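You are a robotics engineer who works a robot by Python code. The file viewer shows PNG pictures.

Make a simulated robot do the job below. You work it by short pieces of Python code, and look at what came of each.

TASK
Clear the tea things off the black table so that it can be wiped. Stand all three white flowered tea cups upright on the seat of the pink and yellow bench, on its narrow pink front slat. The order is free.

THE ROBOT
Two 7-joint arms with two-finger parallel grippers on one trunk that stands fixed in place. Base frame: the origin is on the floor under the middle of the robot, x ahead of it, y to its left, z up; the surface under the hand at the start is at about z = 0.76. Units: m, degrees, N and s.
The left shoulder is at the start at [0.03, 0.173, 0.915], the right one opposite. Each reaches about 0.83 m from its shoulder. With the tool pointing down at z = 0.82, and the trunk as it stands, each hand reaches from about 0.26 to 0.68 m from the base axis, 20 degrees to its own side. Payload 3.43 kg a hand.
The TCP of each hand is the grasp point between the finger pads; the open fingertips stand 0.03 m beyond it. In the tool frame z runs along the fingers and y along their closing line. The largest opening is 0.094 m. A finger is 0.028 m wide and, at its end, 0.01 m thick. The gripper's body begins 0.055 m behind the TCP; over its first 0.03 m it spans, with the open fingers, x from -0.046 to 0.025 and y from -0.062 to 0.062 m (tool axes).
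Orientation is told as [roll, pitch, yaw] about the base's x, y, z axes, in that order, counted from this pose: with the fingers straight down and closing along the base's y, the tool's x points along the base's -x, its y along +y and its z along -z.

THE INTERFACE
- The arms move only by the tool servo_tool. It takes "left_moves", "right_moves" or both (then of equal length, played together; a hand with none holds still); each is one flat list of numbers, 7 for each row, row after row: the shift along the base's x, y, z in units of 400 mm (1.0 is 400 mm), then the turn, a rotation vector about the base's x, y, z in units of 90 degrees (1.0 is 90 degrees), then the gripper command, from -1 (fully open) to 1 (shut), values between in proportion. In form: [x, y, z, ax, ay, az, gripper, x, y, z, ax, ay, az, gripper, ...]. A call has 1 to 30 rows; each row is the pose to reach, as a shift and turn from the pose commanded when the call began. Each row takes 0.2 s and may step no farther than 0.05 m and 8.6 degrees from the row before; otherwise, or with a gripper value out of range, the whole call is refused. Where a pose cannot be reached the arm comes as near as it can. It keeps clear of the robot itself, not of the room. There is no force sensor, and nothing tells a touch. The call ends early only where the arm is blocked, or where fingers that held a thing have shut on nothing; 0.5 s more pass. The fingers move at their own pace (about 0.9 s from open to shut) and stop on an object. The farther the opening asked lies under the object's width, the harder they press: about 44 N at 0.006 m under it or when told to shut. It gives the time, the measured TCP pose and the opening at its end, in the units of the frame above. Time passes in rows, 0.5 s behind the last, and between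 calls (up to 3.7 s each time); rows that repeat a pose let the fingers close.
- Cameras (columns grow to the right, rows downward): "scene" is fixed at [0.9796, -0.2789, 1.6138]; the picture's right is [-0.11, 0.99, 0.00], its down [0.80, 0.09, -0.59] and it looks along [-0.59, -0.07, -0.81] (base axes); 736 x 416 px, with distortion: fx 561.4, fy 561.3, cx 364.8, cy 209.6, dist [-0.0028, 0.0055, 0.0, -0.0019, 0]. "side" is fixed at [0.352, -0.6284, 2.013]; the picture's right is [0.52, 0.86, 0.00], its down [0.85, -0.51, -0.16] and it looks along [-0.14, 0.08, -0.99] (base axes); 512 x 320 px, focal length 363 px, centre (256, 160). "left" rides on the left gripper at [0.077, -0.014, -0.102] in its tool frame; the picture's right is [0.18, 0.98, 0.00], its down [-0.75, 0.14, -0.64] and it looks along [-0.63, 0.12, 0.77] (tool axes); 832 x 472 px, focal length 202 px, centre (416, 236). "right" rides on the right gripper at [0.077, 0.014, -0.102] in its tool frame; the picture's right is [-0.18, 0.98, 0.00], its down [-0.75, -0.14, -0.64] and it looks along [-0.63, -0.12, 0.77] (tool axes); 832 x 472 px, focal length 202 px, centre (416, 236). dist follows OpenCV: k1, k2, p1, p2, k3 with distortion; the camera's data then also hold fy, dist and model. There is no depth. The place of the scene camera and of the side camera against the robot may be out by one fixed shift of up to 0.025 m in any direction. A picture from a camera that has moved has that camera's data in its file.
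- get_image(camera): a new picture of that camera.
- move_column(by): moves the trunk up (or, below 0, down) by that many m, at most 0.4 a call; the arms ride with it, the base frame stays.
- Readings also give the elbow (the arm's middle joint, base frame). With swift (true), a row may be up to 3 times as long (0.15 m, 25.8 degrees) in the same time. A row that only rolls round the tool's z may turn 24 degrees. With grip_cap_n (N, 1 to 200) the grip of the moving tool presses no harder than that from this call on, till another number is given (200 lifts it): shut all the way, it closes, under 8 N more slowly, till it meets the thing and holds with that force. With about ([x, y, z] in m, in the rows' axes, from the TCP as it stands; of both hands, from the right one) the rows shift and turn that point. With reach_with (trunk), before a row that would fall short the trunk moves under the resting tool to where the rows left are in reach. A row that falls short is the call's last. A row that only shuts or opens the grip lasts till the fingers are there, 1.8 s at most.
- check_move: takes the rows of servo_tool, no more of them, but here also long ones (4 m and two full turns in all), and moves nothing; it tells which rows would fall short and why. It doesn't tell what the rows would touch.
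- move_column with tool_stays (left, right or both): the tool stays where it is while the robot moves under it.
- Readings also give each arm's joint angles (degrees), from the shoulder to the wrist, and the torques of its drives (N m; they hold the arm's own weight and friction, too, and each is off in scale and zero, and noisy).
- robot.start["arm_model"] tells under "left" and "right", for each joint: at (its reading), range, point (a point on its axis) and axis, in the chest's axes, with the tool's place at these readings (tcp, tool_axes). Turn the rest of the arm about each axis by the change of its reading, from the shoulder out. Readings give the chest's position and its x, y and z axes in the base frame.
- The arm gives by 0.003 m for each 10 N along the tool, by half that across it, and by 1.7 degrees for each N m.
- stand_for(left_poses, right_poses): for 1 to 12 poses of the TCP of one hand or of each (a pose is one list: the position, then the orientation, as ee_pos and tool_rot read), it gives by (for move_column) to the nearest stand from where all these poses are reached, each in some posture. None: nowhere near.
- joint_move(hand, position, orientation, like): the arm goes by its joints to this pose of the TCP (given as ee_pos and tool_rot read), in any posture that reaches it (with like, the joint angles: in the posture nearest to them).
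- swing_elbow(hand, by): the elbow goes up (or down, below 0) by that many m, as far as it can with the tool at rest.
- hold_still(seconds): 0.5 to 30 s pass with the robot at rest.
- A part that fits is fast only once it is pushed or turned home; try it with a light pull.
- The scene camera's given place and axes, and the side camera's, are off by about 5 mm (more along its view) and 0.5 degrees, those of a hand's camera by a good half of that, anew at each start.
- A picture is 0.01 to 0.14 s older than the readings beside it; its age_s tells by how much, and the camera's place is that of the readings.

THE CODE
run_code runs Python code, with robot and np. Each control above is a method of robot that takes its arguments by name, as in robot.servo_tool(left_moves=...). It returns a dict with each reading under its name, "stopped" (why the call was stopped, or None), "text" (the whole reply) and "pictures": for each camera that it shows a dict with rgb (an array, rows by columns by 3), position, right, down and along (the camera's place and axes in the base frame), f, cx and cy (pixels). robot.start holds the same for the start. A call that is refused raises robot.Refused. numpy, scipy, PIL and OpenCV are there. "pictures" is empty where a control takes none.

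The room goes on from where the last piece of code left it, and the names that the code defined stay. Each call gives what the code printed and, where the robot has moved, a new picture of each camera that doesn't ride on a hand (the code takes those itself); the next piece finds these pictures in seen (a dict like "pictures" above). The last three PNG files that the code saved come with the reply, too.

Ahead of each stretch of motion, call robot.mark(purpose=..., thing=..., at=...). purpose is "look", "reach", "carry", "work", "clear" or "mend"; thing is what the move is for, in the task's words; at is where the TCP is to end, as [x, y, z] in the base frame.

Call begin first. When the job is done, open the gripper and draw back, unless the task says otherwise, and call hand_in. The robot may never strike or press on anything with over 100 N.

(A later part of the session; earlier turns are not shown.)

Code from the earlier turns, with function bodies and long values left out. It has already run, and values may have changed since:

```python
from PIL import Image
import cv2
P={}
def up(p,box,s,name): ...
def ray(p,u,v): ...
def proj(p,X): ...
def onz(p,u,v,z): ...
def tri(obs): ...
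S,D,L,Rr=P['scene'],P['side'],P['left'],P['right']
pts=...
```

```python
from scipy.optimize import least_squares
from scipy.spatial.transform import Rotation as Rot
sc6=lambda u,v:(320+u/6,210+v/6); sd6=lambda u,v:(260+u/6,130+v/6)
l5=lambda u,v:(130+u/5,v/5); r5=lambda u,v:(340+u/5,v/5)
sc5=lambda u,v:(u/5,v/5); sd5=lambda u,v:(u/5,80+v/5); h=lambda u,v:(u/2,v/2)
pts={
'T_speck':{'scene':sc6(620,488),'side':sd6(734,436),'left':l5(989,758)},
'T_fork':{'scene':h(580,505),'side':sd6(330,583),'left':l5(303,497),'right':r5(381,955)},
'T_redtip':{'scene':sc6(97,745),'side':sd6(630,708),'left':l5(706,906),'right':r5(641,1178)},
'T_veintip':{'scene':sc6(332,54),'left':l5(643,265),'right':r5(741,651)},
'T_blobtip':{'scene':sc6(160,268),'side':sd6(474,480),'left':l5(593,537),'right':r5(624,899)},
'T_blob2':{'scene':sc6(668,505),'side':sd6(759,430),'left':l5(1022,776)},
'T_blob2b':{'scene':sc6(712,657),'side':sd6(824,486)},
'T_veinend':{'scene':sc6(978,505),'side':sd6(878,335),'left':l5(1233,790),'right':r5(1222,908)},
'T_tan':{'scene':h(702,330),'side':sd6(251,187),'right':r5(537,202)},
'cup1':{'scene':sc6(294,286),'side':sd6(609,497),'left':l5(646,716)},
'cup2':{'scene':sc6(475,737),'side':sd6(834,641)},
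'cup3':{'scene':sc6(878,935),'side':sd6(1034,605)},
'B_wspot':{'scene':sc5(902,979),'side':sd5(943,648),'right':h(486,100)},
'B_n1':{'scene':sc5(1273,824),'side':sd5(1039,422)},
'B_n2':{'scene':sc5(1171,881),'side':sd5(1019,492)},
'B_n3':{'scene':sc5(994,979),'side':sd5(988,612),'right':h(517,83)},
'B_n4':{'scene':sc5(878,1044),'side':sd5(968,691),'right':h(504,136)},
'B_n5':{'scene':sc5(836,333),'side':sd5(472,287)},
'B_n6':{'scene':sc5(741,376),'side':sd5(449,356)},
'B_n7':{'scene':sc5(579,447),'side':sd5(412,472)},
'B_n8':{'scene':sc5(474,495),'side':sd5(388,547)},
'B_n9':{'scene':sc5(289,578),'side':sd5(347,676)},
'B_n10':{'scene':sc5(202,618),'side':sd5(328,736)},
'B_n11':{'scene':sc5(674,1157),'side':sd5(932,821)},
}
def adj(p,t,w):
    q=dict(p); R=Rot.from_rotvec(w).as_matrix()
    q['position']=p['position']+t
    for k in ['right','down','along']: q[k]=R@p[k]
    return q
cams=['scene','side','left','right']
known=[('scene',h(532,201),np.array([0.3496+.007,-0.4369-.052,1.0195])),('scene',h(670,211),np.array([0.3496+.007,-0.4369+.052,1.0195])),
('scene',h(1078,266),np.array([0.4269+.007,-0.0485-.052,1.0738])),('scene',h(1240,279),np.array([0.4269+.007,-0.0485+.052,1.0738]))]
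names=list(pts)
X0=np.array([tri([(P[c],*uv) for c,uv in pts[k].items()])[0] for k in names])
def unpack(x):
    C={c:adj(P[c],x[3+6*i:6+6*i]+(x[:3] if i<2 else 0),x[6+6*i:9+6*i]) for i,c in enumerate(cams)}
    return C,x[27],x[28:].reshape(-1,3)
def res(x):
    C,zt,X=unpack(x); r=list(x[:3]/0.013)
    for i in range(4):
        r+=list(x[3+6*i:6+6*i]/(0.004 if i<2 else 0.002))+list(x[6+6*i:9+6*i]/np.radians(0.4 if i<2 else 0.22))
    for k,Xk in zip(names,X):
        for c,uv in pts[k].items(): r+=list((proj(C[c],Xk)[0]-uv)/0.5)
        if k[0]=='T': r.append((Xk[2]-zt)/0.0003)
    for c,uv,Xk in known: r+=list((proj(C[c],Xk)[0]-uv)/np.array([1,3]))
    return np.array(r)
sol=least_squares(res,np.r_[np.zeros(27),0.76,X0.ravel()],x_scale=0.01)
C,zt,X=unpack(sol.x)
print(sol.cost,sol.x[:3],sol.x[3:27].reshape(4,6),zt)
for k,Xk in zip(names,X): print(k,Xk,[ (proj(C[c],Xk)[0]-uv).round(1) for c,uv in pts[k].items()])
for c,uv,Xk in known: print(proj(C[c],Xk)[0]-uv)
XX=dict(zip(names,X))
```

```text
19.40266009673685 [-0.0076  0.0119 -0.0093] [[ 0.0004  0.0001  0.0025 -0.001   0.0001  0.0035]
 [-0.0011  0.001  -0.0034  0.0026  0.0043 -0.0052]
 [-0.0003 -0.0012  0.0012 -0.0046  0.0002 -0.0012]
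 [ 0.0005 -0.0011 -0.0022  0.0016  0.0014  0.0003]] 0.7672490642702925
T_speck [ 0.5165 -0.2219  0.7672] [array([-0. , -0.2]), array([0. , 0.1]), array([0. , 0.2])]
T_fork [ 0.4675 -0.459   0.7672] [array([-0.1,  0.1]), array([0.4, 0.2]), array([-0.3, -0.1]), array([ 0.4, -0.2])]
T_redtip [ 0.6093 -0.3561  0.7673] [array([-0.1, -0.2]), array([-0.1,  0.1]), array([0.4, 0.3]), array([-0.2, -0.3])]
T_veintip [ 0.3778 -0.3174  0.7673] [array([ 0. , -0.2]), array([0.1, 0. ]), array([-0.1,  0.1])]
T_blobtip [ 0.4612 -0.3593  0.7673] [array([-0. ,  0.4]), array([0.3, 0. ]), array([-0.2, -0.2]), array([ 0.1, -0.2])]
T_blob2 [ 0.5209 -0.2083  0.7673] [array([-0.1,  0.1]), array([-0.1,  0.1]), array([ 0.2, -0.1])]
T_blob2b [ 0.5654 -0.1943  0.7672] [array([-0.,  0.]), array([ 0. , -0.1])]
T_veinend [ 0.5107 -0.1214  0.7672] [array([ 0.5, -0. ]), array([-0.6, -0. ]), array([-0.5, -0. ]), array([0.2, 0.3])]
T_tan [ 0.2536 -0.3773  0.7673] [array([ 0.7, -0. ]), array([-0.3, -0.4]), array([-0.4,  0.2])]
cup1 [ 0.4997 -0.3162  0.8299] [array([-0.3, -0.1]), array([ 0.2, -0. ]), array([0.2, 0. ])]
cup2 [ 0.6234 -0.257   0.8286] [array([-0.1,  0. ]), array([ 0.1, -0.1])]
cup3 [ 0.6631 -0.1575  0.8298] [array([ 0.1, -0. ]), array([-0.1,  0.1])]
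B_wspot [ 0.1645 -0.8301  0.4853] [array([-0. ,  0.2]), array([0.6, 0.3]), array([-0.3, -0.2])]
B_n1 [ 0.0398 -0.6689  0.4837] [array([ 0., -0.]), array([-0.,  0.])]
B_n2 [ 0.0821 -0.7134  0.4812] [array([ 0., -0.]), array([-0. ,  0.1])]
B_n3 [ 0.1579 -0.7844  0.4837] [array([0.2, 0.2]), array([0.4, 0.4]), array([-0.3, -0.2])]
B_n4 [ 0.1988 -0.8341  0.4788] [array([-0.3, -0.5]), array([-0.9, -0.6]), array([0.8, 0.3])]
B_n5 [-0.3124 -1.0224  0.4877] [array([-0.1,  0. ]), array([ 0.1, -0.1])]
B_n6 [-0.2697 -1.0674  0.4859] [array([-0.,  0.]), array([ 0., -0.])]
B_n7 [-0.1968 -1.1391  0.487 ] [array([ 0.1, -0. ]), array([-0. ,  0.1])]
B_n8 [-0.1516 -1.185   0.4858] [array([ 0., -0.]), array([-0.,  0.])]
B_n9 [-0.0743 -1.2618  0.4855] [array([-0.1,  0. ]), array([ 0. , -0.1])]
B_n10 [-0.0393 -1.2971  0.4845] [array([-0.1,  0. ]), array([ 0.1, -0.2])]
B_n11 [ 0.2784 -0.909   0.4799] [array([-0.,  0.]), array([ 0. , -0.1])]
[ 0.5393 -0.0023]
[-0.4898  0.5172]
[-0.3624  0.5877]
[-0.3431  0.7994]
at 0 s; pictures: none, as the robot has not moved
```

```python
Sc,Sd=C['scene'],C['side']
xs=sol.x.copy()
zr=0.8295
for n,pp in {'c1':[(168,286),(421,286),(294,177),(294,396)],'c2':[(338,737),(613,737),(475,605),(475,869)],'c3':[(733,935),(1024,935),(878,796),(878,1074)]}.items():
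    Q=np.array([onz(Sc,*sc6(*q),zr) for q in pp]); print(n,Q.mean(0),np.linalg.norm(Q[0]-Q[1]),np.linalg.norm(Q[2]-Q[3]))
for n,a,b in [('cup1',(418,172),(603,392)),('cup2',(528,558),(787,538)),('cup3',(1042,817),(1044,498))]:
    H,e=tri([(Sc,*sc6(*a)),(Sd,*sd6(*b))]); d=H-XX[n]; print(n,H,e,np.hypot(*d[:2]),np.degrees(np.arctan2(d[1],d[0])))
zb=0.484
fr=[onz(Sc,*sc5(*q),zb) for q in [(1326,820),(1040,497),(586,0)]]+[onz(Sd,*sd5(*q),zb) for q in [(1060,402),(500,263),(0,143)]]
bk=[onz(Sc,*sc5(*q),zb) for q in [(1146,921),(760,455),(380,0)]]+[onz(Sd,*sd5(*q),zb) for q in [(1030,526),(488,394),(0,276)]]
print(np.array(fr));print(np.array(bk))
u=np.array([-1,-1,0])/2**.5; n=np.array([1,-1,0])/2**.5
print([(round(q@u,3),round(q@n,4)) for q in fr]);print([(round(q@u,3),round(q@n,4)) for q in bk])
# basket
B,e=tri([(Sc,*sc5(655,965)),(C['right'],*h(430,200))]);print('basket slot',B,e)
for q in [(640,575),(760,600),(880,638),(920,710)]:
    Q=onz(Sd,*sd5(*q),0.63);print(Q,Q@u,Q@n)
for q in [(175,170),(0,860),(1320,437)]: print('table',onz(Sd,*sd6(*q),0.766))
print('rail',tri([(Sc,*sc5(1368,858)),(Sd,*sd5(1093,400))]))
```

```text
c1 [ 0.4993 -0.3158  0.8295] 0.06819970802735358 0.06896690899748552
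c2 [ 0.6233 -0.2569  0.8295] 0.06788332689423207 0.06972738792367665
c3 [ 0.6626 -0.1575  0.8295] 0.06933375358658732 0.06860831022111848
cup1 [ 0.4527 -0.2858  0.8199] [0.0004, 0.0004] 0.05599516002194178 147.10371829672874
cup2 [ 0.5684 -0.2463  0.8206] [0.0009, 0.0009] 0.055949239717536826 169.00913503893887
cup3 [ 0.6233 -0.1153  0.8179] [0.0006, 0.0006] 0.05798761256595014 133.343814787474
[[ 0.034  -0.6418  0.484 ]
 [-0.1896 -0.8607  0.484 ]
 [-0.6342 -1.3059  0.484 ]
 [ 0.0343 -0.645   0.484 ]
 [-0.3199 -0.9936  0.484 ]
 [-0.6405 -1.3141  0.484 ]]
[[ 0.1118 -0.7184  0.484 ]
 [-0.2056 -1.0337  0.484 ]
 [-0.6178 -1.4452  0.484 ]
 [ 0.112  -0.7194  0.484 ]
 [-0.2239 -1.0548  0.484 ]
 [-0.5327 -1.3641  0.484 ]]
[(np.float64(0.43), np.float64(0.4779)), (np.float64(0.743), np.float64(0.4745)), (np.float64(1.372), np.float64(0.4749)), (np.float64(0.432), np.float64(0.4803)), (np.float64(0.929), np.float64(0.4764)), (np.float64(1.382), np.float64(0.4763))]
[(np.float64(0.429), np.float64(0.5871)), (np.float64(0.876), np.float64(0.5856)), (np.float64(1.459), np.float64(0.585)), (np.float64(0.43), np.float64(0.5878)), (np.float64(0.904), np.float64(0.5875)), (np.float64(1.341), np.float64(0.5879))]
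basket slot [ 0.2451 -0.8916  0.5904] [0.0008, 0.0008]
[ 0.0133 -0.9785  0.63  ] 0.6824744709718645 0.7012681168755248
[ 0.0768 -0.9104  0.63  ] 0.5894448056628696 0.698027514767544
[ 0.1484 -0.8473  0.63  ] 0.4942215611707573 0.7041116867529618
[ 0.2102 -0.848   0.63  ] 0.45097469262848777 0.7482942450540478
table [ 0.224  -0.4089  0.766 ]
table [ 0.4973 -0.6943  0.766 ]
table [0.6888 0.0599 0.766 ]
rail (array([ 0.0438, -0.6199,  0.4672]), [0.0005, 0.0005])
at 0 s; pictures: none, as the robot has not moved
```

```python
R0=np.diag([-1.,1,-1])
def RR(az,tilt): return Rot.from_euler('xyz',[0,-tilt,az],degrees=True)
def fw(az): return np.array([np.cos(np.radians(az)),np.sin(np.radians(az)),0])
U=np.array([-1,-1,0])/2**.5; N=np.array([1,-1,0])/2**.5; Z=np.array([0,0,1.])
def slat(uu,z=0,nn=0.532): return uu*U+nn*N+z*Z
for uu in [0.485,0.595,0.68,0.705,0.72]:
    for tilt in [30,40,45,50]:
        az=-105
        p=slat(uu,0.525)-0.01*fw(az)
        r=robot.stand_for(right_poses=[list(p)+[0,-tilt,az]])
        print(uu,tilt,r['text'].replace('\n',' | ')[:200])
for c,az in [('cup1',-25),('cup2',-10),('cup3',-30)]:
    for tilt in [30,45]:
        p=XX[c].copy();p[2]=0.807;p-=0.01*fw(az)
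        print(c,tilt,robot.stand_for(right_poses=[list(p)+[0,-tilt,az]])['text'][:200])
```

```text
0.485 30 by: 0.0
0.485 40 by: 0.0
0.485 45 by: 0.0
0.485 50 by: 0.0
0.595 30 by: 0.0
0.595 40 by: 0.0
0.595 45 by: 0.0
0.595 50 by: 0.0
0.68 30 by: None
0.68 40 by: None
0.68 45 by: None
0.68 50 by: 0.0
0.705 30 by: None
0.705 40 by: None
0.705 45 by: None
0.705 50 by: None
0.72 30 by: None
0.72 40 by: None
0.72 45 by: None
0.72 50 by: None
cup1 30 by: 0.0
cup1 45 by: 0.0
cup2 30 by: 0.0
cup2 45 by: 0.0
cup3 30 by: 0.0
cup3 45 by: 0.0
at 0 s; pictures: scene, side
```

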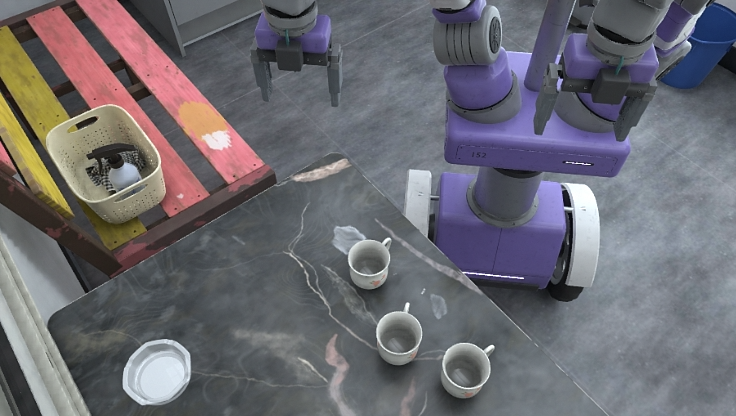

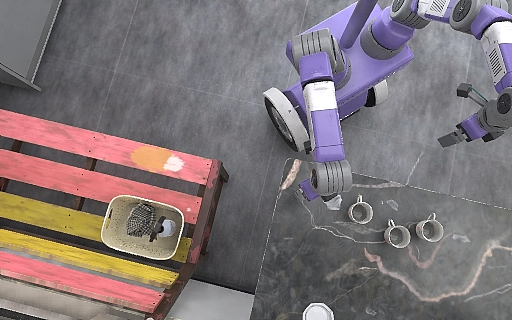

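```python
AM=robot.start['arm_model']['right']
def fk(q,cz=0.9151,M=AM):
    R=np.eye(3);t=np.zeros(3);J=[]
    for i in range(7):
        a=np.array(M['axis'][i]);a=a/np.linalg.norm(a);p=np.array(M['point'][i])
        J.append(R@p+t+[0,0,cz])
        Ri=Rot.from_rotvec(a*np.radians(q[i]-M['at'][i])).as_matrix()
        t=t+R@(p-Ri@p);R=R@Ri
    return R@np.array(M['tcp'])+t+[0,0,cz],R@np.array(M['tool_axes']).T,np.array(J)
rg=np.array(AM['range'])
def ik(p,rot,q0,cz=0.9151):
    T=rot.as_matrix()@R0
    def f(q):
        x,R,_=fk(q,cz); return np.r_[(x-p)*1000,Rot.from_matrix(R@T.T).as_rotvec()*200,(q-q0)*0.005]
    s=least_squares(f,np.clip(q0,rg[:,0]+1,rg[:,1]-1),bounds=(rg[:,0],rg[:,1]))
    return s.x,np.linalg.norm(s.fun[:3])
for cz in [0.9151,0.884]:
  for uu in [0.66,0.68,0.705]:
    for tilt in [45,50,55]:
        az=-105;p=slat(uu,0.525)-0.01*fw(az)
        q,e=ik(p,RR(az,tilt),np.array([95,70,0,40,0,20,0.]),cz)
        J=fk(q,cz)[2]
        print(cz,uu,tilt,q.round(0),round(e,1),np.linalg.norm(J[5]-J[1]).round(3),J[3])
cmdp=np.array([0.3497,-0.4372,1.0492]);cmdR=RR(0,0)
def rows(poses,p0=None,Rc=None):
    p0=cmdp if p0 is None else p0; Rc=cmdR if Rc is None else Rc
    out=[]
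    for p,R,g in poses: out+=list((np.array(p)-p0)/0.4)+list((R*Rc.inv()).as_rotvec()/(np.pi/2))+[float(g)]
    return [float(v) for v in out]
for uu,tilt in [(0.68,45),(0.68,50),(0.70,50),(0.70,55)]:
    r=robot.check_move(right_moves=rows([(np.array([0.49,-0.31,0.81]),RR(-25,tilt),-1),(np.array([0.3,-0.65,0.9]),RR(-60,tilt),-1),(slat(uu,0.65)-0.01*fw(-105),RR(-105,tilt),-1),(slat(uu,0.525)-0.01*fw(-105),RR(-105,tilt),-1)]))
    print(uu,tilt,r['text'])
```

```text
0.9151 0.66 45 [95. 68. -6. 56.  8. -9.  5.] 0.0 0.58 [-0.0018 -0.4952  0.8896]
0.9151 0.66 50 [ 95.  69.  -6.  59.  10. -17.   3.] 0.0 0.575 [-0.0009 -0.4951  0.8867]
0.9151 0.66 55 [ 95.  70.  -5.  60.  11. -24.   2.] 0.0 0.572 [-0.0013 -0.4945  0.8808]
0.9151 0.68 45 [97. 72. -5. 48.  7. -4.  5.] 0.0 0.595 [-0.0123 -0.4921  0.8718]
0.9151 0.68 50 [ 97.  72.  -5.  51.   8. -12.   3.] 0.0 0.59 [-0.0105 -0.4922  0.8708]
0.9151 0.68 55 [ 97.  73.  -5.  53.   9. -20.   2.] 0.0 0.587 [-0.0104 -0.4915  0.8662]
0.9151 0.705 45 [100.  78.  -4.  34.   4.   4.   5.] 0.0 0.614 [-0.0257 -0.4836  0.8383]
0.9151 0.705 50 [99. 77. -5. 39.  6. -5.  4.] 0.0 0.608 [-0.0227 -0.4852  0.8427]
0.9151 0.705 55 [ 99.  77.  -4.  42.   8. -13.   2.] 0.0 0.605 [-0.0216 -0.485   0.841 ]
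0.884 0.66 45 [95. 63. -6. 62.  8. -9.  4.] 0.0 0.568 [-0.0015 -0.4962  0.8904]
0.884 0.66 50 [ 95.  63.  -6.  65.   9. -17.   3.] 0.0 0.562 [-0.0003 -0.4964  0.8877]
0.884 0.66 55 [ 95.  64.  -5.  66.  10. -25.   2.] 0.0 0.558 [-0.0002 -0.4964  0.8821]
0.884 0.68 45 [97. 65. -4. 55.  6. -5.  5.] 0.0 0.583 [-0.0122 -0.4949  0.8747]
0.884 0.68 50 [ 97.  66.  -5.  58.   7. -13.   3.] 0.0 0.577 [-0.0103 -0.4951  0.8735]
0.884 0.68 55 [ 97.  66.  -4.  60.   8. -21.   2.] 0.0 0.573 [-0.0097 -0.495   0.869 ]
0.884 0.705 45 [100.  70.  -3.  44.   4.   2.   4.] 0.0 0.602 [-0.0255 -0.491   0.8484]
0.884 0.705 50 [99. 70. -3. 48.  5. -7.  4.] 0.0 0.596 [-0.023  -0.4917  0.8505]
0.884 0.705 55 [ 99.  70.  -3.  50.   6. -15.   3.] 0.0 0.591 [-0.0216 -0.4917  0.848 ]
0.68 45 every row is in reach
0.68 50 every row is in reach
0.7 50 every row is in reach
0.7 55 every row is in reach
at 0 s; pictures: scene, side
```

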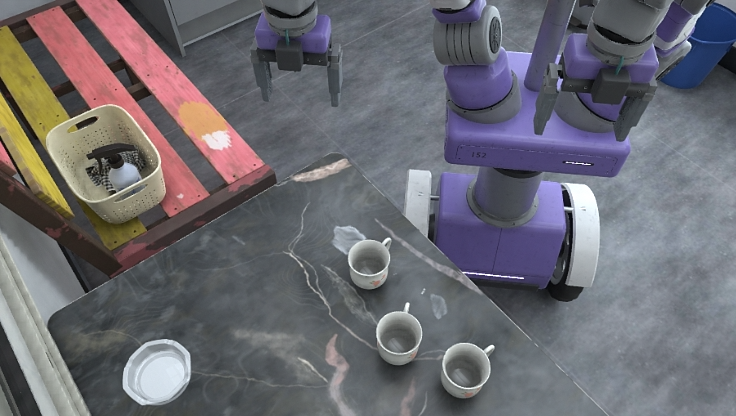

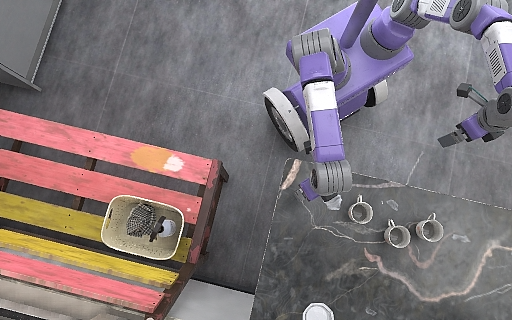

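```python
from math import comb
cmdA=np.array([0.,0.]); cmdG=-1
def bez(ctrl,s):
    ctrl=np.array(ctrl,float);n=len(ctrl)-1
    return sum(comb(n,i)*np.outer(s**i*(1-s)**(n-i),ctrl[i]) for i in range(n+1))
def timed(Q,vmax=0.042,amax=7.5,acc=0.22,dec=0.16):
    # Q: dense rows of x,y,z,az,tilt,g -> rows with eased speed
    dp=np.linalg.norm(np.diff(Q[:,:3],axis=0),axis=1)/vmax; da=np.linalg.norm(np.diff(Q[:,3:5],axis=0),axis=1)/amax
    s=np.r_[0,np.cumsum(np.maximum(dp,da)+1e-9)];Lg=s[-1]
    g=np.linspace(0,Lg,4001);m=(g[1:]+g[:-1])/2
    v=np.minimum(1,np.minimum(np.sqrt(2*acc*m),np.sqrt(2*dec*(Lg-m))))
    t=np.r_[0,np.cumsum(np.diff(g)/v)];n=int(np.ceil(t[-1]))
    ss=np.interp(np.linspace(0,t[-1],n+1)[1:],t,g)
    return np.stack([np.interp(ss,s,Q[:,i]) for i in range(6)],1)
def here(): return np.r_[cmdp,cmdA,cmdG]
def curve(*ctrl): return bez(ctrl,np.linspace(0,1,300))
def torows(W): return rows([(w[:3],RR(w[3],w[4]),np.clip(w[5],-1,1)) for w in W])
def show(r):
    print({k:r[k] for k in ['stopped','t','right_ee_pos','right_tool_rot','right_opening','right_joint angles','right_joint torques','right_elbow','chest position','left_ee_pos'] if k in r})
def go(W,**kw):
    global cmdp,cmdR,cmdA,cmdG,last
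    r=robot.servo_tool(right_moves=torows(W),**kw); last=r
    w=W[-1];cmdp=np.array(w[:3]);cmdA=np.array(w[3:5]);cmdR=RR(*cmdA);cmdG=w[5]
    show(r); print('cmd',w)
    if r['stopped']: print(r['text'])
    return r
def axis(az,tilt): return RR(az,tilt).apply([0,0,-1.])
az,tilt=-30,48
g1=np.array([0.4995,-0.316,0.807])-0.010*fw(az)
pre=g1-0.085*axis(az,tilt)
W=timed(curve(here(),np.r_[pre-0.06*axis(az,tilt)+[0.01,-0.04,0.02],az*.8,tilt*.8,-1],np.r_[pre,az,tilt,-1]))
print(W)
ck=robot.check_move(right_moves=torows(W))['text'];print(ck)
if 'every row' in ck:
    robot.mark(purpose='reach',thing='first white flowered tea cup',at=[float(v) for v in g1])
    r=go(W)
    H1=robot.get_image(camera='right')['pictures']['right']
    up(H1,(0,0,832,472),2,'a.png')
```

```text
[[  0.3508  -0.4345   1.0468  -0.4634   0.7414  -1.    ]
 [  0.354   -0.4268   1.0399  -1.7827   2.8524  -1.    ]
 [  0.3593  -0.4142   1.0283  -3.9588   6.3341  -1.    ]
 [  0.3669  -0.3968   1.012   -6.9916  11.1866  -1.    ]
 [  0.3766  -0.3753   0.9911 -10.7953  17.2725  -1.    ]
 [  0.387   -0.3534   0.9688 -14.7297  23.5675  -1.    ]
 [  0.3978  -0.3323   0.9455 -18.6418  29.8268  -1.    ]
 [  0.4079  -0.3143   0.9238 -22.0979  35.3566  -1.    ]
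 [  0.4168  -0.3003   0.9048 -24.931   39.8895  -1.    ]
 [  0.4245  -0.2903   0.8885 -27.1409  43.4255  -1.    ]
 [  0.4306  -0.2838   0.8756 -28.7279  45.9646  -1.    ]
 [  0.4346  -0.2804   0.867  -29.6798  47.4877  -1.    ]
 [  0.4361  -0.2794   0.8639 -30.      48.      -1.    ]]
every row is in reach
{'stopped': None, 't': 3.1, 'right_ee_pos': [0.436, -0.2794, 0.8643], 'right_tool_rot': [0.1, -47.7, -30.0], 'right_opening': 0.0943, 'right_joint angles': [16.1, 7.5, 17.2, 137.9, -111.8, 40.7, 120.7], 'right_joint torques': [-3.09, -8.45, 2.14, -3.56, -0.62, 0.39, 0.14], 'right_elbow': [0.1058, -0.2928, 1.2092], 'chest position': [-0.0001, 0.0005, 0.9151], 'left_ee_pos': [0.4269, -0.0485, 1.1038]}
cmd [  0.4361  -0.2794   0.8639 -30.      48.      -1.    ]
at 3 s; pictures: scene, side, a.png
```

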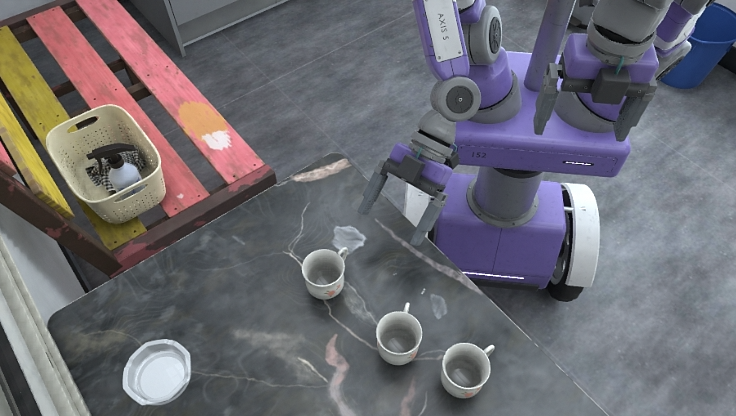

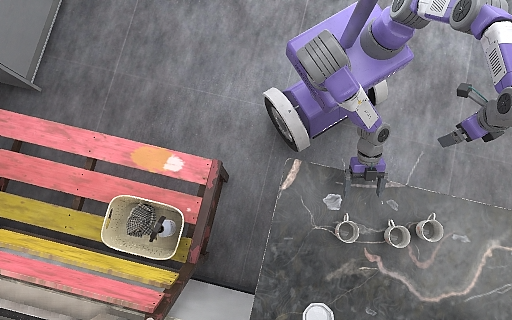

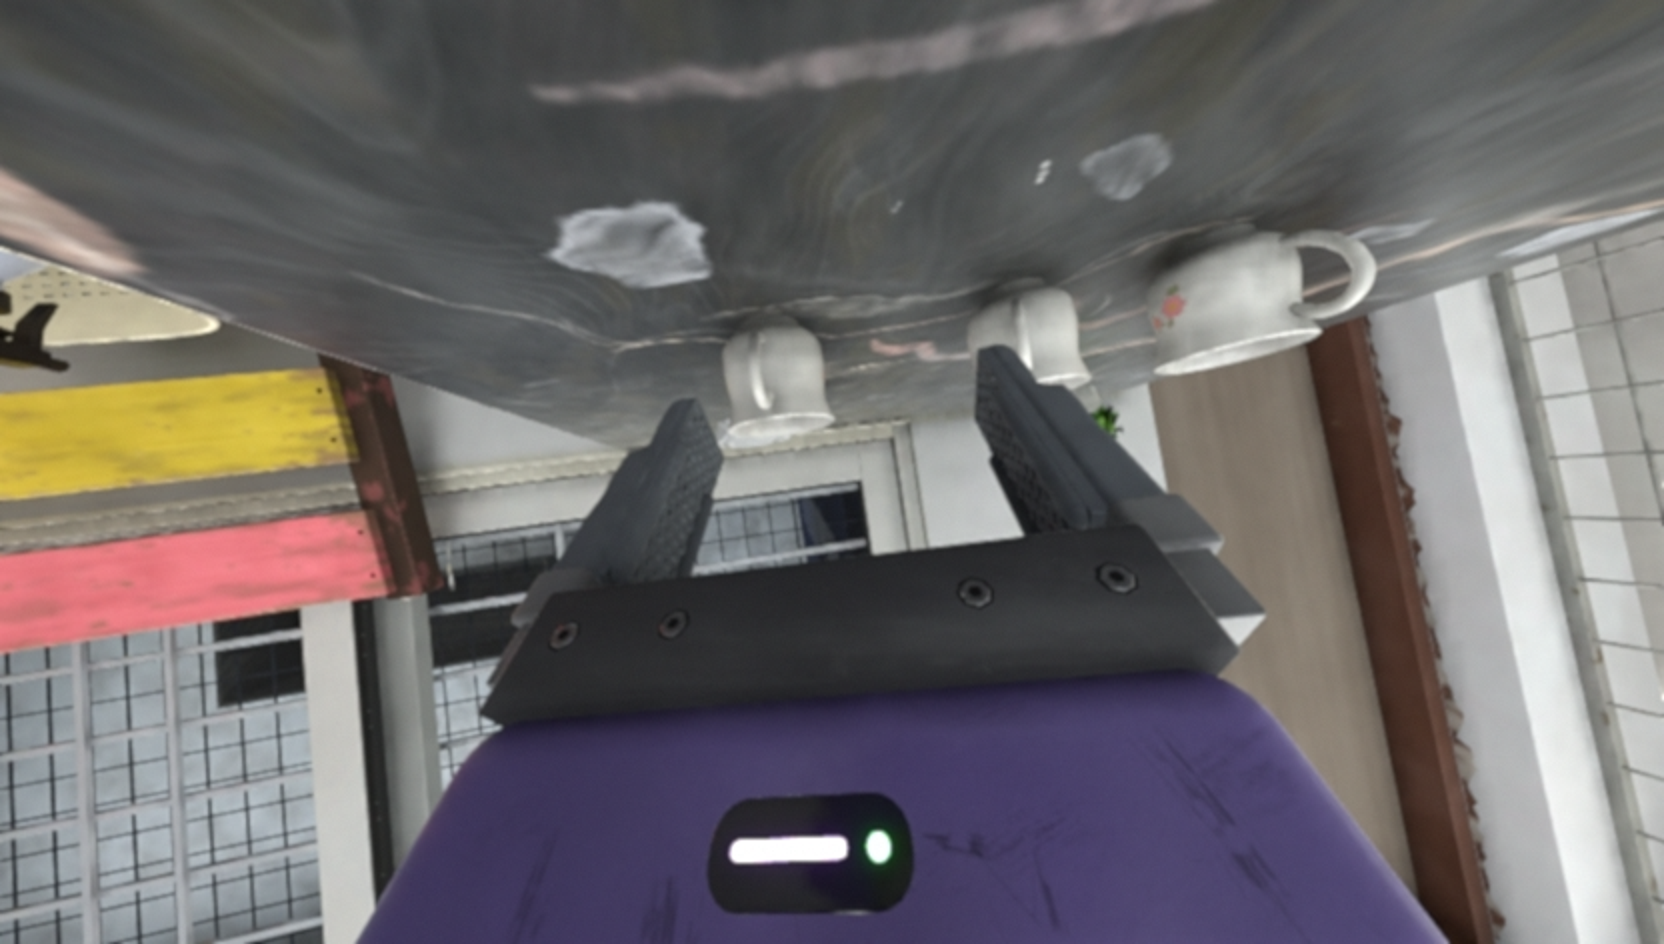

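```python
def cal(p,c):
    i=cams.index(c); return adj(p,xs[3+6*i:6+6*i]+xs[:3],xs[6+6*i:9+6*i])
def pic(c):
    p=robot.get_image(camera=c)['pictures'][c]
    return cal(p,c) if c in('scene','side') else p
S1,D1,L1=pic('scene'),pic('side'),pic('left')
up(S1,(280,130,510,416),5,'a.png')
up(D1,(300,130,460,270),8,'b.png')
up(H1,(250,20,700,250),4,'c.png')
```

```text
at 3 s; pictures: a.png, b.png, c.png
```

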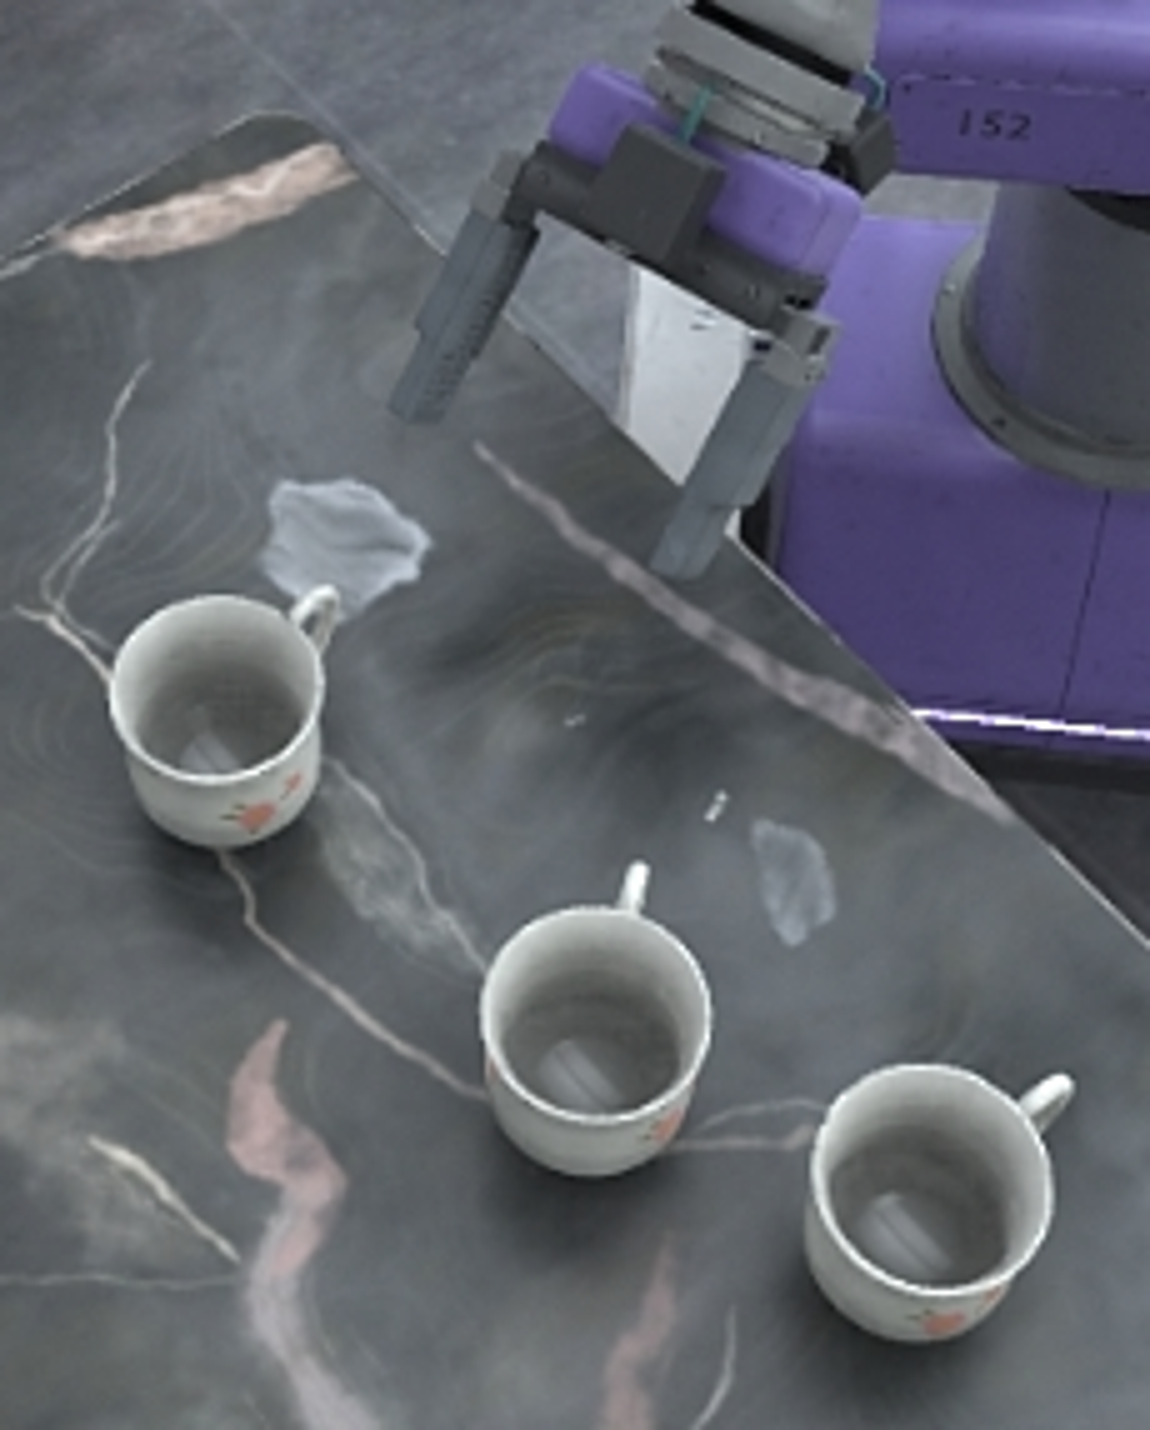

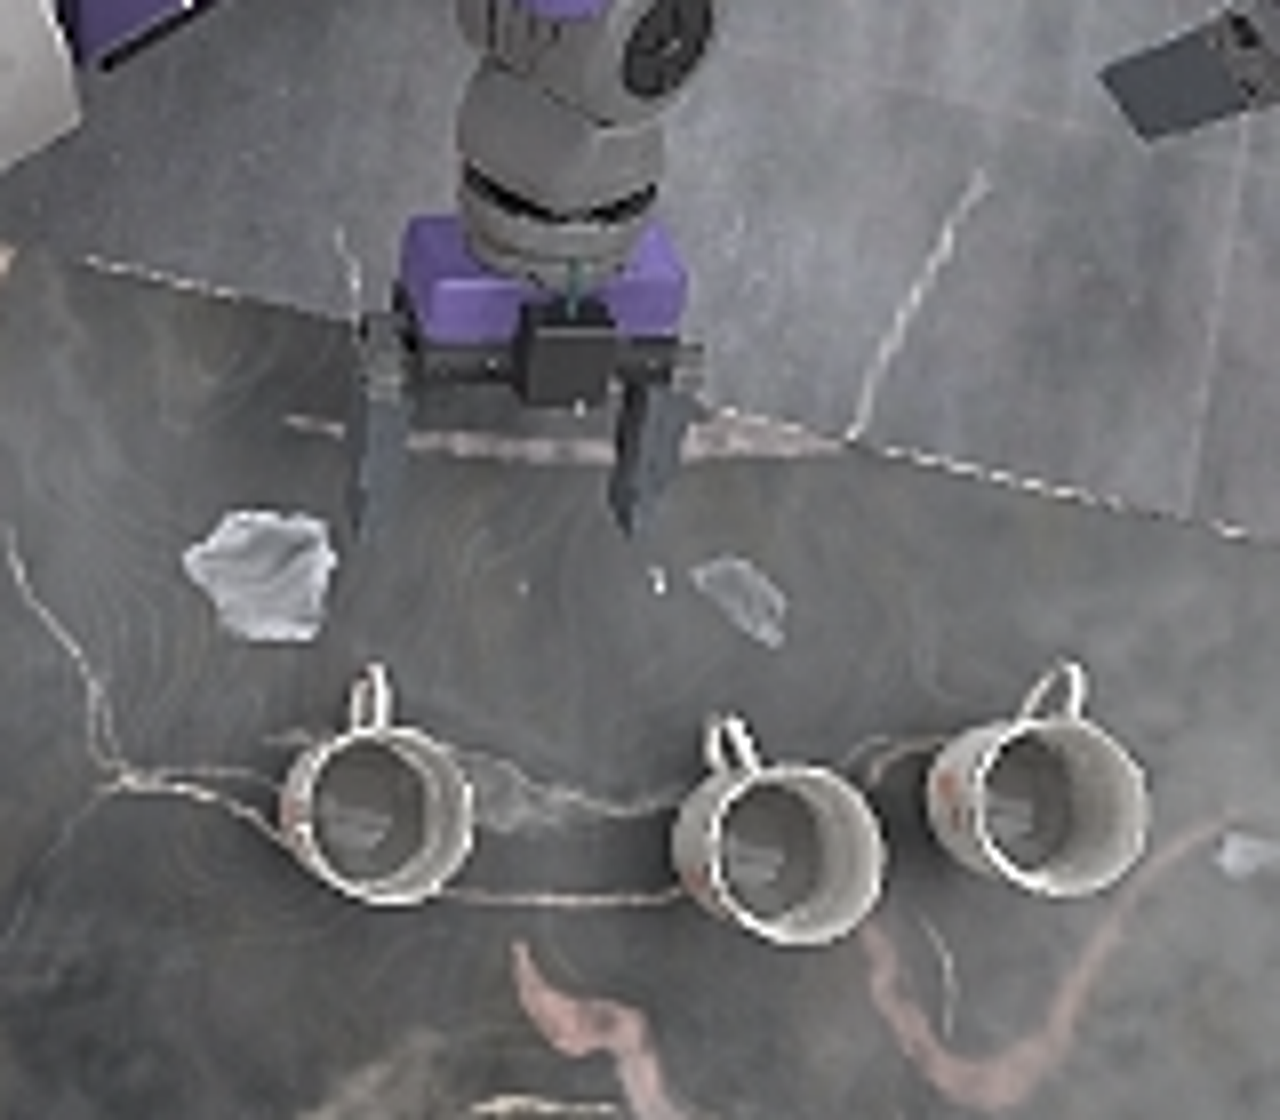

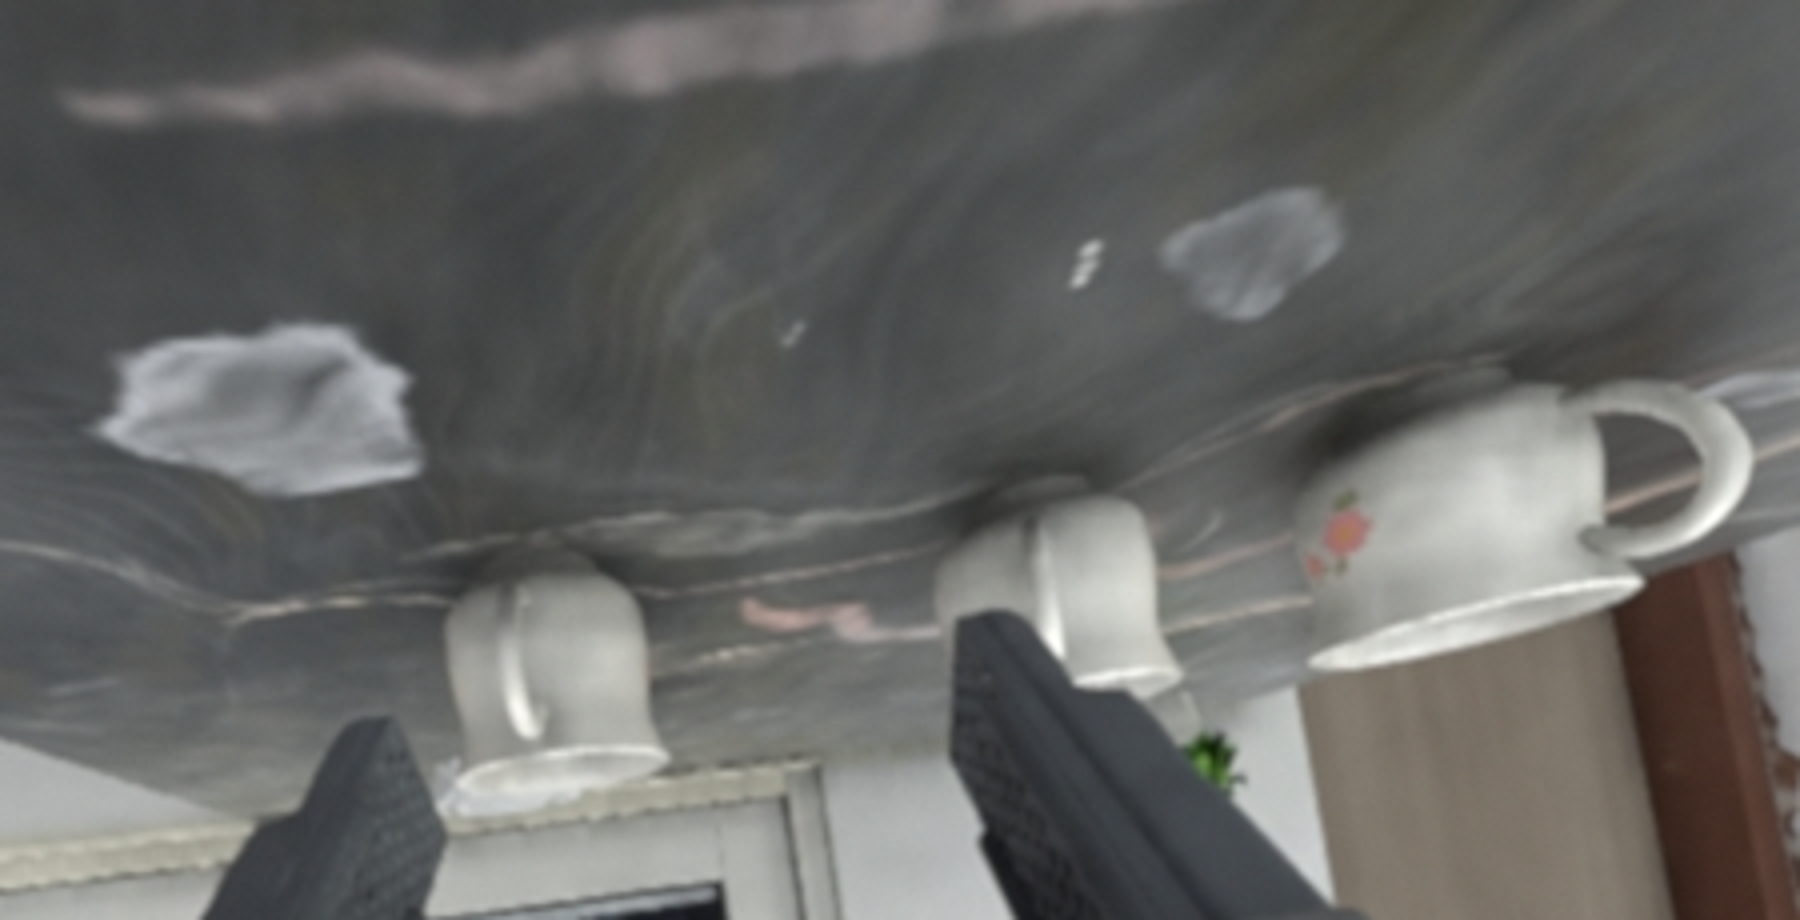

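```python
V={'scene':('scene',P['scene']),'side':('side',P['side']),'left':('left',P['left']),'right':('right',P['right']),'H1':('right',H1)}
h4=lambda u,v:(250+u/4,20+v/4); s5b=lambda u,v:(280+u/5,130+v/5); d8=lambda u,v:(300+u/8,130+v/8)
pts['T_speck']['H1']=h4(1086,264);pts['T_veintip']['H1']=h4(68,101);pts['T_blobtip']['H1']=h4(421,474);pts['T_blob2']['H1']=h4(1163,248);pts['T_redtip']['H1']=h4(745,600)
pts['T_sp2']={'scene':s5b(574,719),'side':d8(523,586),'H1':h4(793,334),'left':l5(852,663)}
pts['T_blobL']={'scene':s5b(277,481),'side':d8(183,566),'H1':h4(95,430),'left':l5(437,311),'right':r5(539,765)}
pts['cup1b']={'scene':s5b(218,689),'side':d8(387,816),'H1':h4(561,769)}
def adjc(p,t,w,sh):
    A=np.stack([p['right'],p['down'],p['along']],1); return adj(p,A@t+sh,A@w)
def calx(x,c,p):
    i=cams.index(c); return adjc(p,x[3+6*i:6+6*i],x[6+6*i:9+6*i],x[:3] if i<2 else 0)
def toolR(r): return Rot.from_euler('xyz',r['right_tool_rot'],degrees=True).as_matrix()@R0
T=toolR(last);tp=np.array(last['right_ee_pos'])
print('tips',proj(H1,[tp+T@np.array([a,b,0.03]) for a in(.014,-.014) for b in(-.047,.047)])*4-[1000,80])
def BA():
    global xs,XX,zt,names
    names=list(pts)
    X0=np.array([tri([(V[c][1],*uv) for c,uv in pts[k].items()])[0] for k in names])
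    def res(x):
        C={k:calx(x,*v) for k,v in V.items()};X=x[28:].reshape(-1,3); r=list(x[:3]/0.013)
        for i in range(4):
            r+=list(x[3+6*i:6+6*i]/(0.004 if i<2 else 0.002))+list(x[6+6*i:9+6*i]/np.radians(0.4 if i<2 else 0.22))
        for k,Xk in zip(names,X):
            for c,uv in pts[k].items(): r+=list((proj(C[c],Xk)[0]-uv)/(0.5 if c in cams else 0.8))
            if k[0]=='T': r.append((Xk[2]-x[27])/0.0003)
        for c,uv,Xk in known: r+=list((proj(C[c],Xk)[0]-uv)/np.array([1,3]))
        return np.array(r)
    sol=least_squares(res,np.r_[np.zeros(27),0.76,X0.ravel()],x_scale=0.01,loss='soft_l1',f_scale=2)
    xs=sol.x;zt=xs[27];XX=dict(zip(names,xs[28:].reshape(-1,3)));print(sol.cost,zt,xs[:3],xs[3:27].reshape(4,6))
    for k in names: print(k,XX[k],{c:float(np.linalg.norm(proj(calx(xs,*V[c]),XX[k])[0]-uv).round(1)) for c,uv in pts[k].items()})
BA()
def pic(c): return calx(xs,c,robot.get_image(camera=c)['pictures'][c])
H,e=tri([(calx(xs,*V['scene']),*s5b(331,591)),(calx(xs,*V['side']),*d8(375,668))]);d=H-XX['cup1b'];print(H,np.degrees(np.arctan2(d[1],d[0])))
def overlay(p,box,s,name,curves):
    im=cv2.resize(np.ascontiguousarray(p['rgb'][box[1]:box[3],box[0]:box[2]]),None,fx=s,fy=s,interpolation=cv2.INTER_CUBIC)
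    for cv_ in curves:
        q=(proj(p,cv_)-box[:2])*s
        cv2.polylines(im,[np.int32(q*16)],False,(0,255,0),1,cv2.LINE_AA,4)
    Image.fromarray(im).save(name)
th=np.linspace(0,2*np.pi,60)
def circ(c,z,r): return np.stack([c[0]+r*np.cos(th),c[1]+r*np.sin(th),z+0*th],1)
def cupm(c,z0): return [circ(c,z0,0.018),circ(c,z0+0.025,0.033),circ(c,z0+0.063,0.034)]
overlay(calx(xs,'right',H1),(330,90,700,250),4,'a.png',sum([cupm(XX[k],zt) for k in['cup1b','cup2','cup3']],[]))
```

```text
tips [[400.3755 711.015 ]
 [925.5037 620.1444]
 [453.6774 830.4854]
 [922.3779 758.5075]]
30.11170580641482 0.7609898551769886 [-0.0059  0.0129 -0.0074] [[ 0.0002 -0.0002 -0.0022 -0.0031 -0.0041 -0.003 ]
 [-0.0002 -0.0014  0.0029  0.0039 -0.0012  0.0044]
 [-0.0007 -0.0005  0.0009  0.0004 -0.0006 -0.0017]
 [-0.0014 -0.0007  0.0065  0.0058  0.0026 -0.0011]]
T_speck [ 0.5183 -0.2208  0.7609] {'scene': 0.3, 'side': 0.0, 'left': 0.2, 'H1': 0.7}
T_fork [ 0.4698 -0.4596  0.761 ] {'scene': 0.3, 'side': 0.6, 'left': 0.4, 'right': 0.4}
T_redtip [ 0.6121 -0.3559  0.761 ] {'scene': 0.1, 'side': 0.1, 'left': 0.4, 'right': 0.4, 'H1': 0.8}
T_veintip [ 0.379  -0.3174  0.761 ] {'scene': 0.3, 'left': 0.2, 'right': 0.4, 'H1': 0.3}
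T_blobtip [ 0.4634 -0.3593  0.7611] {'scene': 0.6, 'side': 0.4, 'left': 0.2, 'right': 0.2, 'H1': 0.5}
T_blob2 [ 0.5235 -0.2081  0.7612] {'scene': 0.6, 'side': 0.4, 'left': 0.2, 'H1': 0.9}
T_blob2b [ 0.5676 -0.1933  0.761 ] {'scene': 0.0, 'side': 0.1}
T_veinend [ 0.5126 -0.1198  0.761 ] {'scene': 0.6, 'side': 0.5, 'left': 0.6, 'right': 0.3}
T_tan [ 0.2546 -0.3776  0.761 ] {'scene': 0.8, 'side': 0.3, 'right': 0.5}
cup1 [ 0.5018 -0.316   0.8245] {'scene': 0.2, 'side': 0.2, 'left': 0.2}
cup2 [ 0.626  -0.2563  0.8232] {'scene': 0.1, 'side': 0.1}
cup3 [ 0.6657 -0.1561  0.8243] {'scene': 0.0, 'side': 0.1}
B_wspot [ 0.1642 -0.8353  0.4743] {'scene': 0.1, 'side': 0.6, 'right': 0.3}
B_n1 [ 0.0384 -0.6726  0.472 ] {'scene': 0.1, 'side': 0.1}
B_n2 [ 0.0811 -0.7174  0.4696] {'scene': 0.1, 'side': 0.1}
B_n3 [ 0.1574 -0.7892  0.4724] {'scene': 0.2, 'side': 0.5, 'right': 0.3}
B_n4 [ 0.1988 -0.8393  0.4671] {'scene': 0.6, 'side': 1.1, 'right': 1.0}
B_n5 [-0.3183 -1.0307  0.4733] {'scene': 0.0, 'side': 0.1}
B_n6 [-0.2751 -1.0761  0.4716] {'scene': 0.0, 'side': 0.0}
B_n7 [-0.2012 -1.1485  0.4731] {'scene': 0.1, 'side': 0.1}
B_n8 [-0.1554 -1.1948  0.4721] {'scene': 0.0, 'side': 0.0}
B_n9 [-0.0772 -1.2722  0.4721] {'scene': 0.1, 'side': 0.1}
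B_n10 [-0.0417 -1.3078  0.4712] {'scene': 0.2, 'side': 0.3}
B_n11 [ 0.2795 -0.9144  0.4691] {'scene': 0.0, 'side': 0.0}
T_sp2 [ 0.4906 -0.2714  0.761 ] {'scene': 0.3, 'side': 0.2, 'H1': 0.4, 'left': 0.1}
T_blobL [ 0.4046 -0.3886  0.7609] {'scene': 0.3, 'side': 1.0, 'H1': 0.8, 'left': 0.4, 'right': 0.3}
cup1b [ 0.5293 -0.3861  0.8247] {'scene': 0.1, 'side': 0.1, 'H1': 0.4}
[ 0.4804 -0.3558  0.8123] 148.15585271525566
at 3 s; pictures: a.png
```

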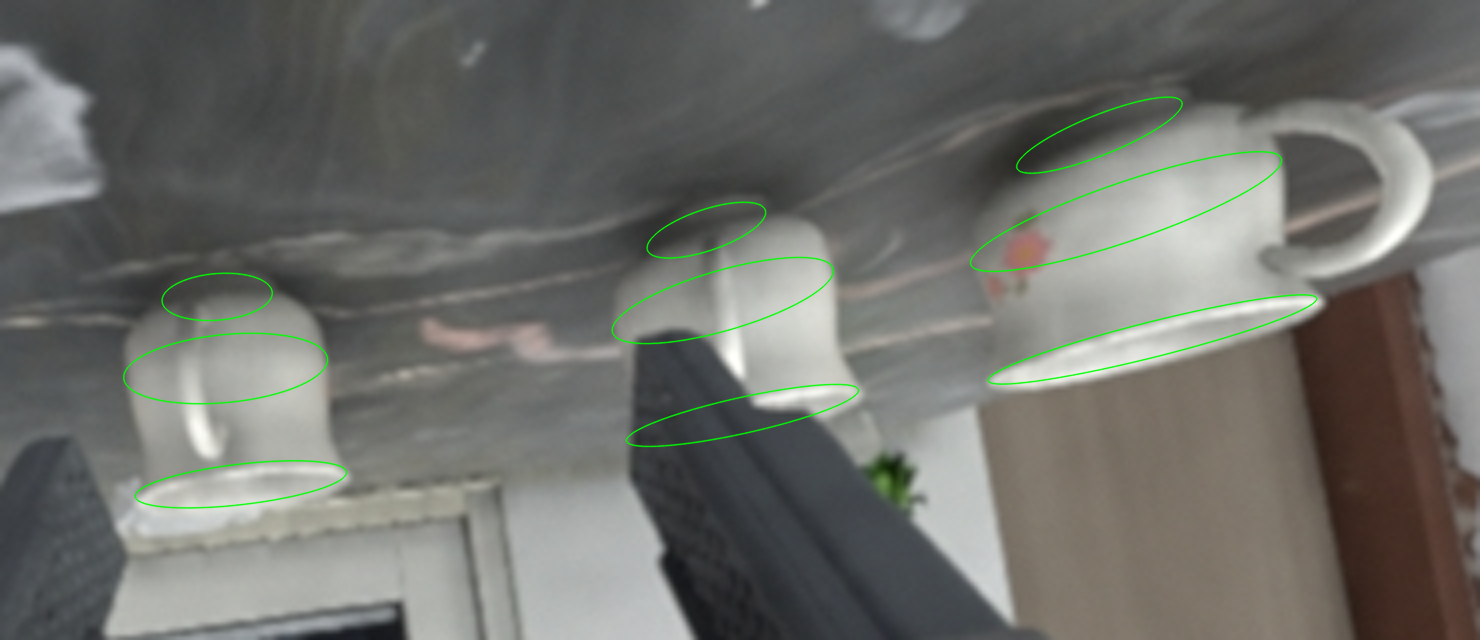

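```python
def grasp_at(c,az): return np.array([c[0],c[1],0.802])-0.005*fw(az)
az,tilt=-31,48
g1=grasp_at(XX['cup1b'],az);a=axis(az,tilt)
p1=g1-0.05*a
Q=np.vstack([curve(here(),np.r_[g1-0.092*a,az,tilt,-1],np.r_[p1,az,tilt,-1]),curve(np.r_[p1,az,tilt,-1],np.r_[g1,az,tilt,-1])])
W=timed(Q,vmax=0.028);print(W)
ck=robot.check_move(right_moves=torows(W))['text'];print(ck)
if 'every row' in ck:
    robot.mark(purpose='reach',thing='first white flowered tea cup',at=[float(v) for v in g1])
    r=go(W)
    H2=pic('right');overlay(H2,(200,0,640,360),3,'a.png',cupm(XX['cup1b'],zt))
    up(pic('scene'),(260,160,460,340),6,'b.png')
    up(pic('left'),(130,0,380,230),5,'c.png')
```

```text
[[  0.4373  -0.282    0.8639 -30.0371  48.      -1.    ]
 [  0.4406  -0.2893   0.8637 -30.1417  48.      -1.    ]
 [  0.4462  -0.3012   0.863  -30.309   48.      -1.    ]
 [  0.4547  -0.3174   0.861  -30.528   48.      -1.    ]
 [  0.4668  -0.337    0.856  -30.7719  48.      -1.    ]
 [  0.4811  -0.3547   0.8466 -30.9506  48.      -1.    ]
 [  0.4943  -0.3651   0.8342 -31.      48.      -1.    ]
 [  0.5053  -0.3717   0.8227 -31.      48.      -1.    ]
 [  0.5138  -0.3769   0.8137 -31.      48.      -1.    ]
 [  0.5199  -0.3805   0.8073 -31.      48.      -1.    ]
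 [  0.5237  -0.3828   0.8034 -31.      48.      -1.    ]
 [  0.525   -0.3836   0.802  -31.      48.      -1.    ]]
every row is in reach
{'stopped': None, 't': 5.9, 'right_ee_pos': [0.526, -0.3845, 0.8014], 'right_tool_rot': [-0.5, -47.9, -30.4], 'right_opening': 0.0943, 'right_joint angles': [26.2, 25.3, 10.4, 116.2, -126.7, 31.5, 120.7], 'right_joint torques': [-4.52, -12.84, 2.99, -3.74, -0.54, 0.43, 0.13], 'right_elbow': [0.1887, -0.3342, 1.1483], 'chest position': [-0.0001, 0.0005, 0.9151], 'left_ee_pos': [0.427, -0.0485, 1.1037]}
cmd [  0.525   -0.3836   0.802  -31.      48.      -1.    ]
at 6 s; pictures: scene, side, a.png, b.png, c.png
```

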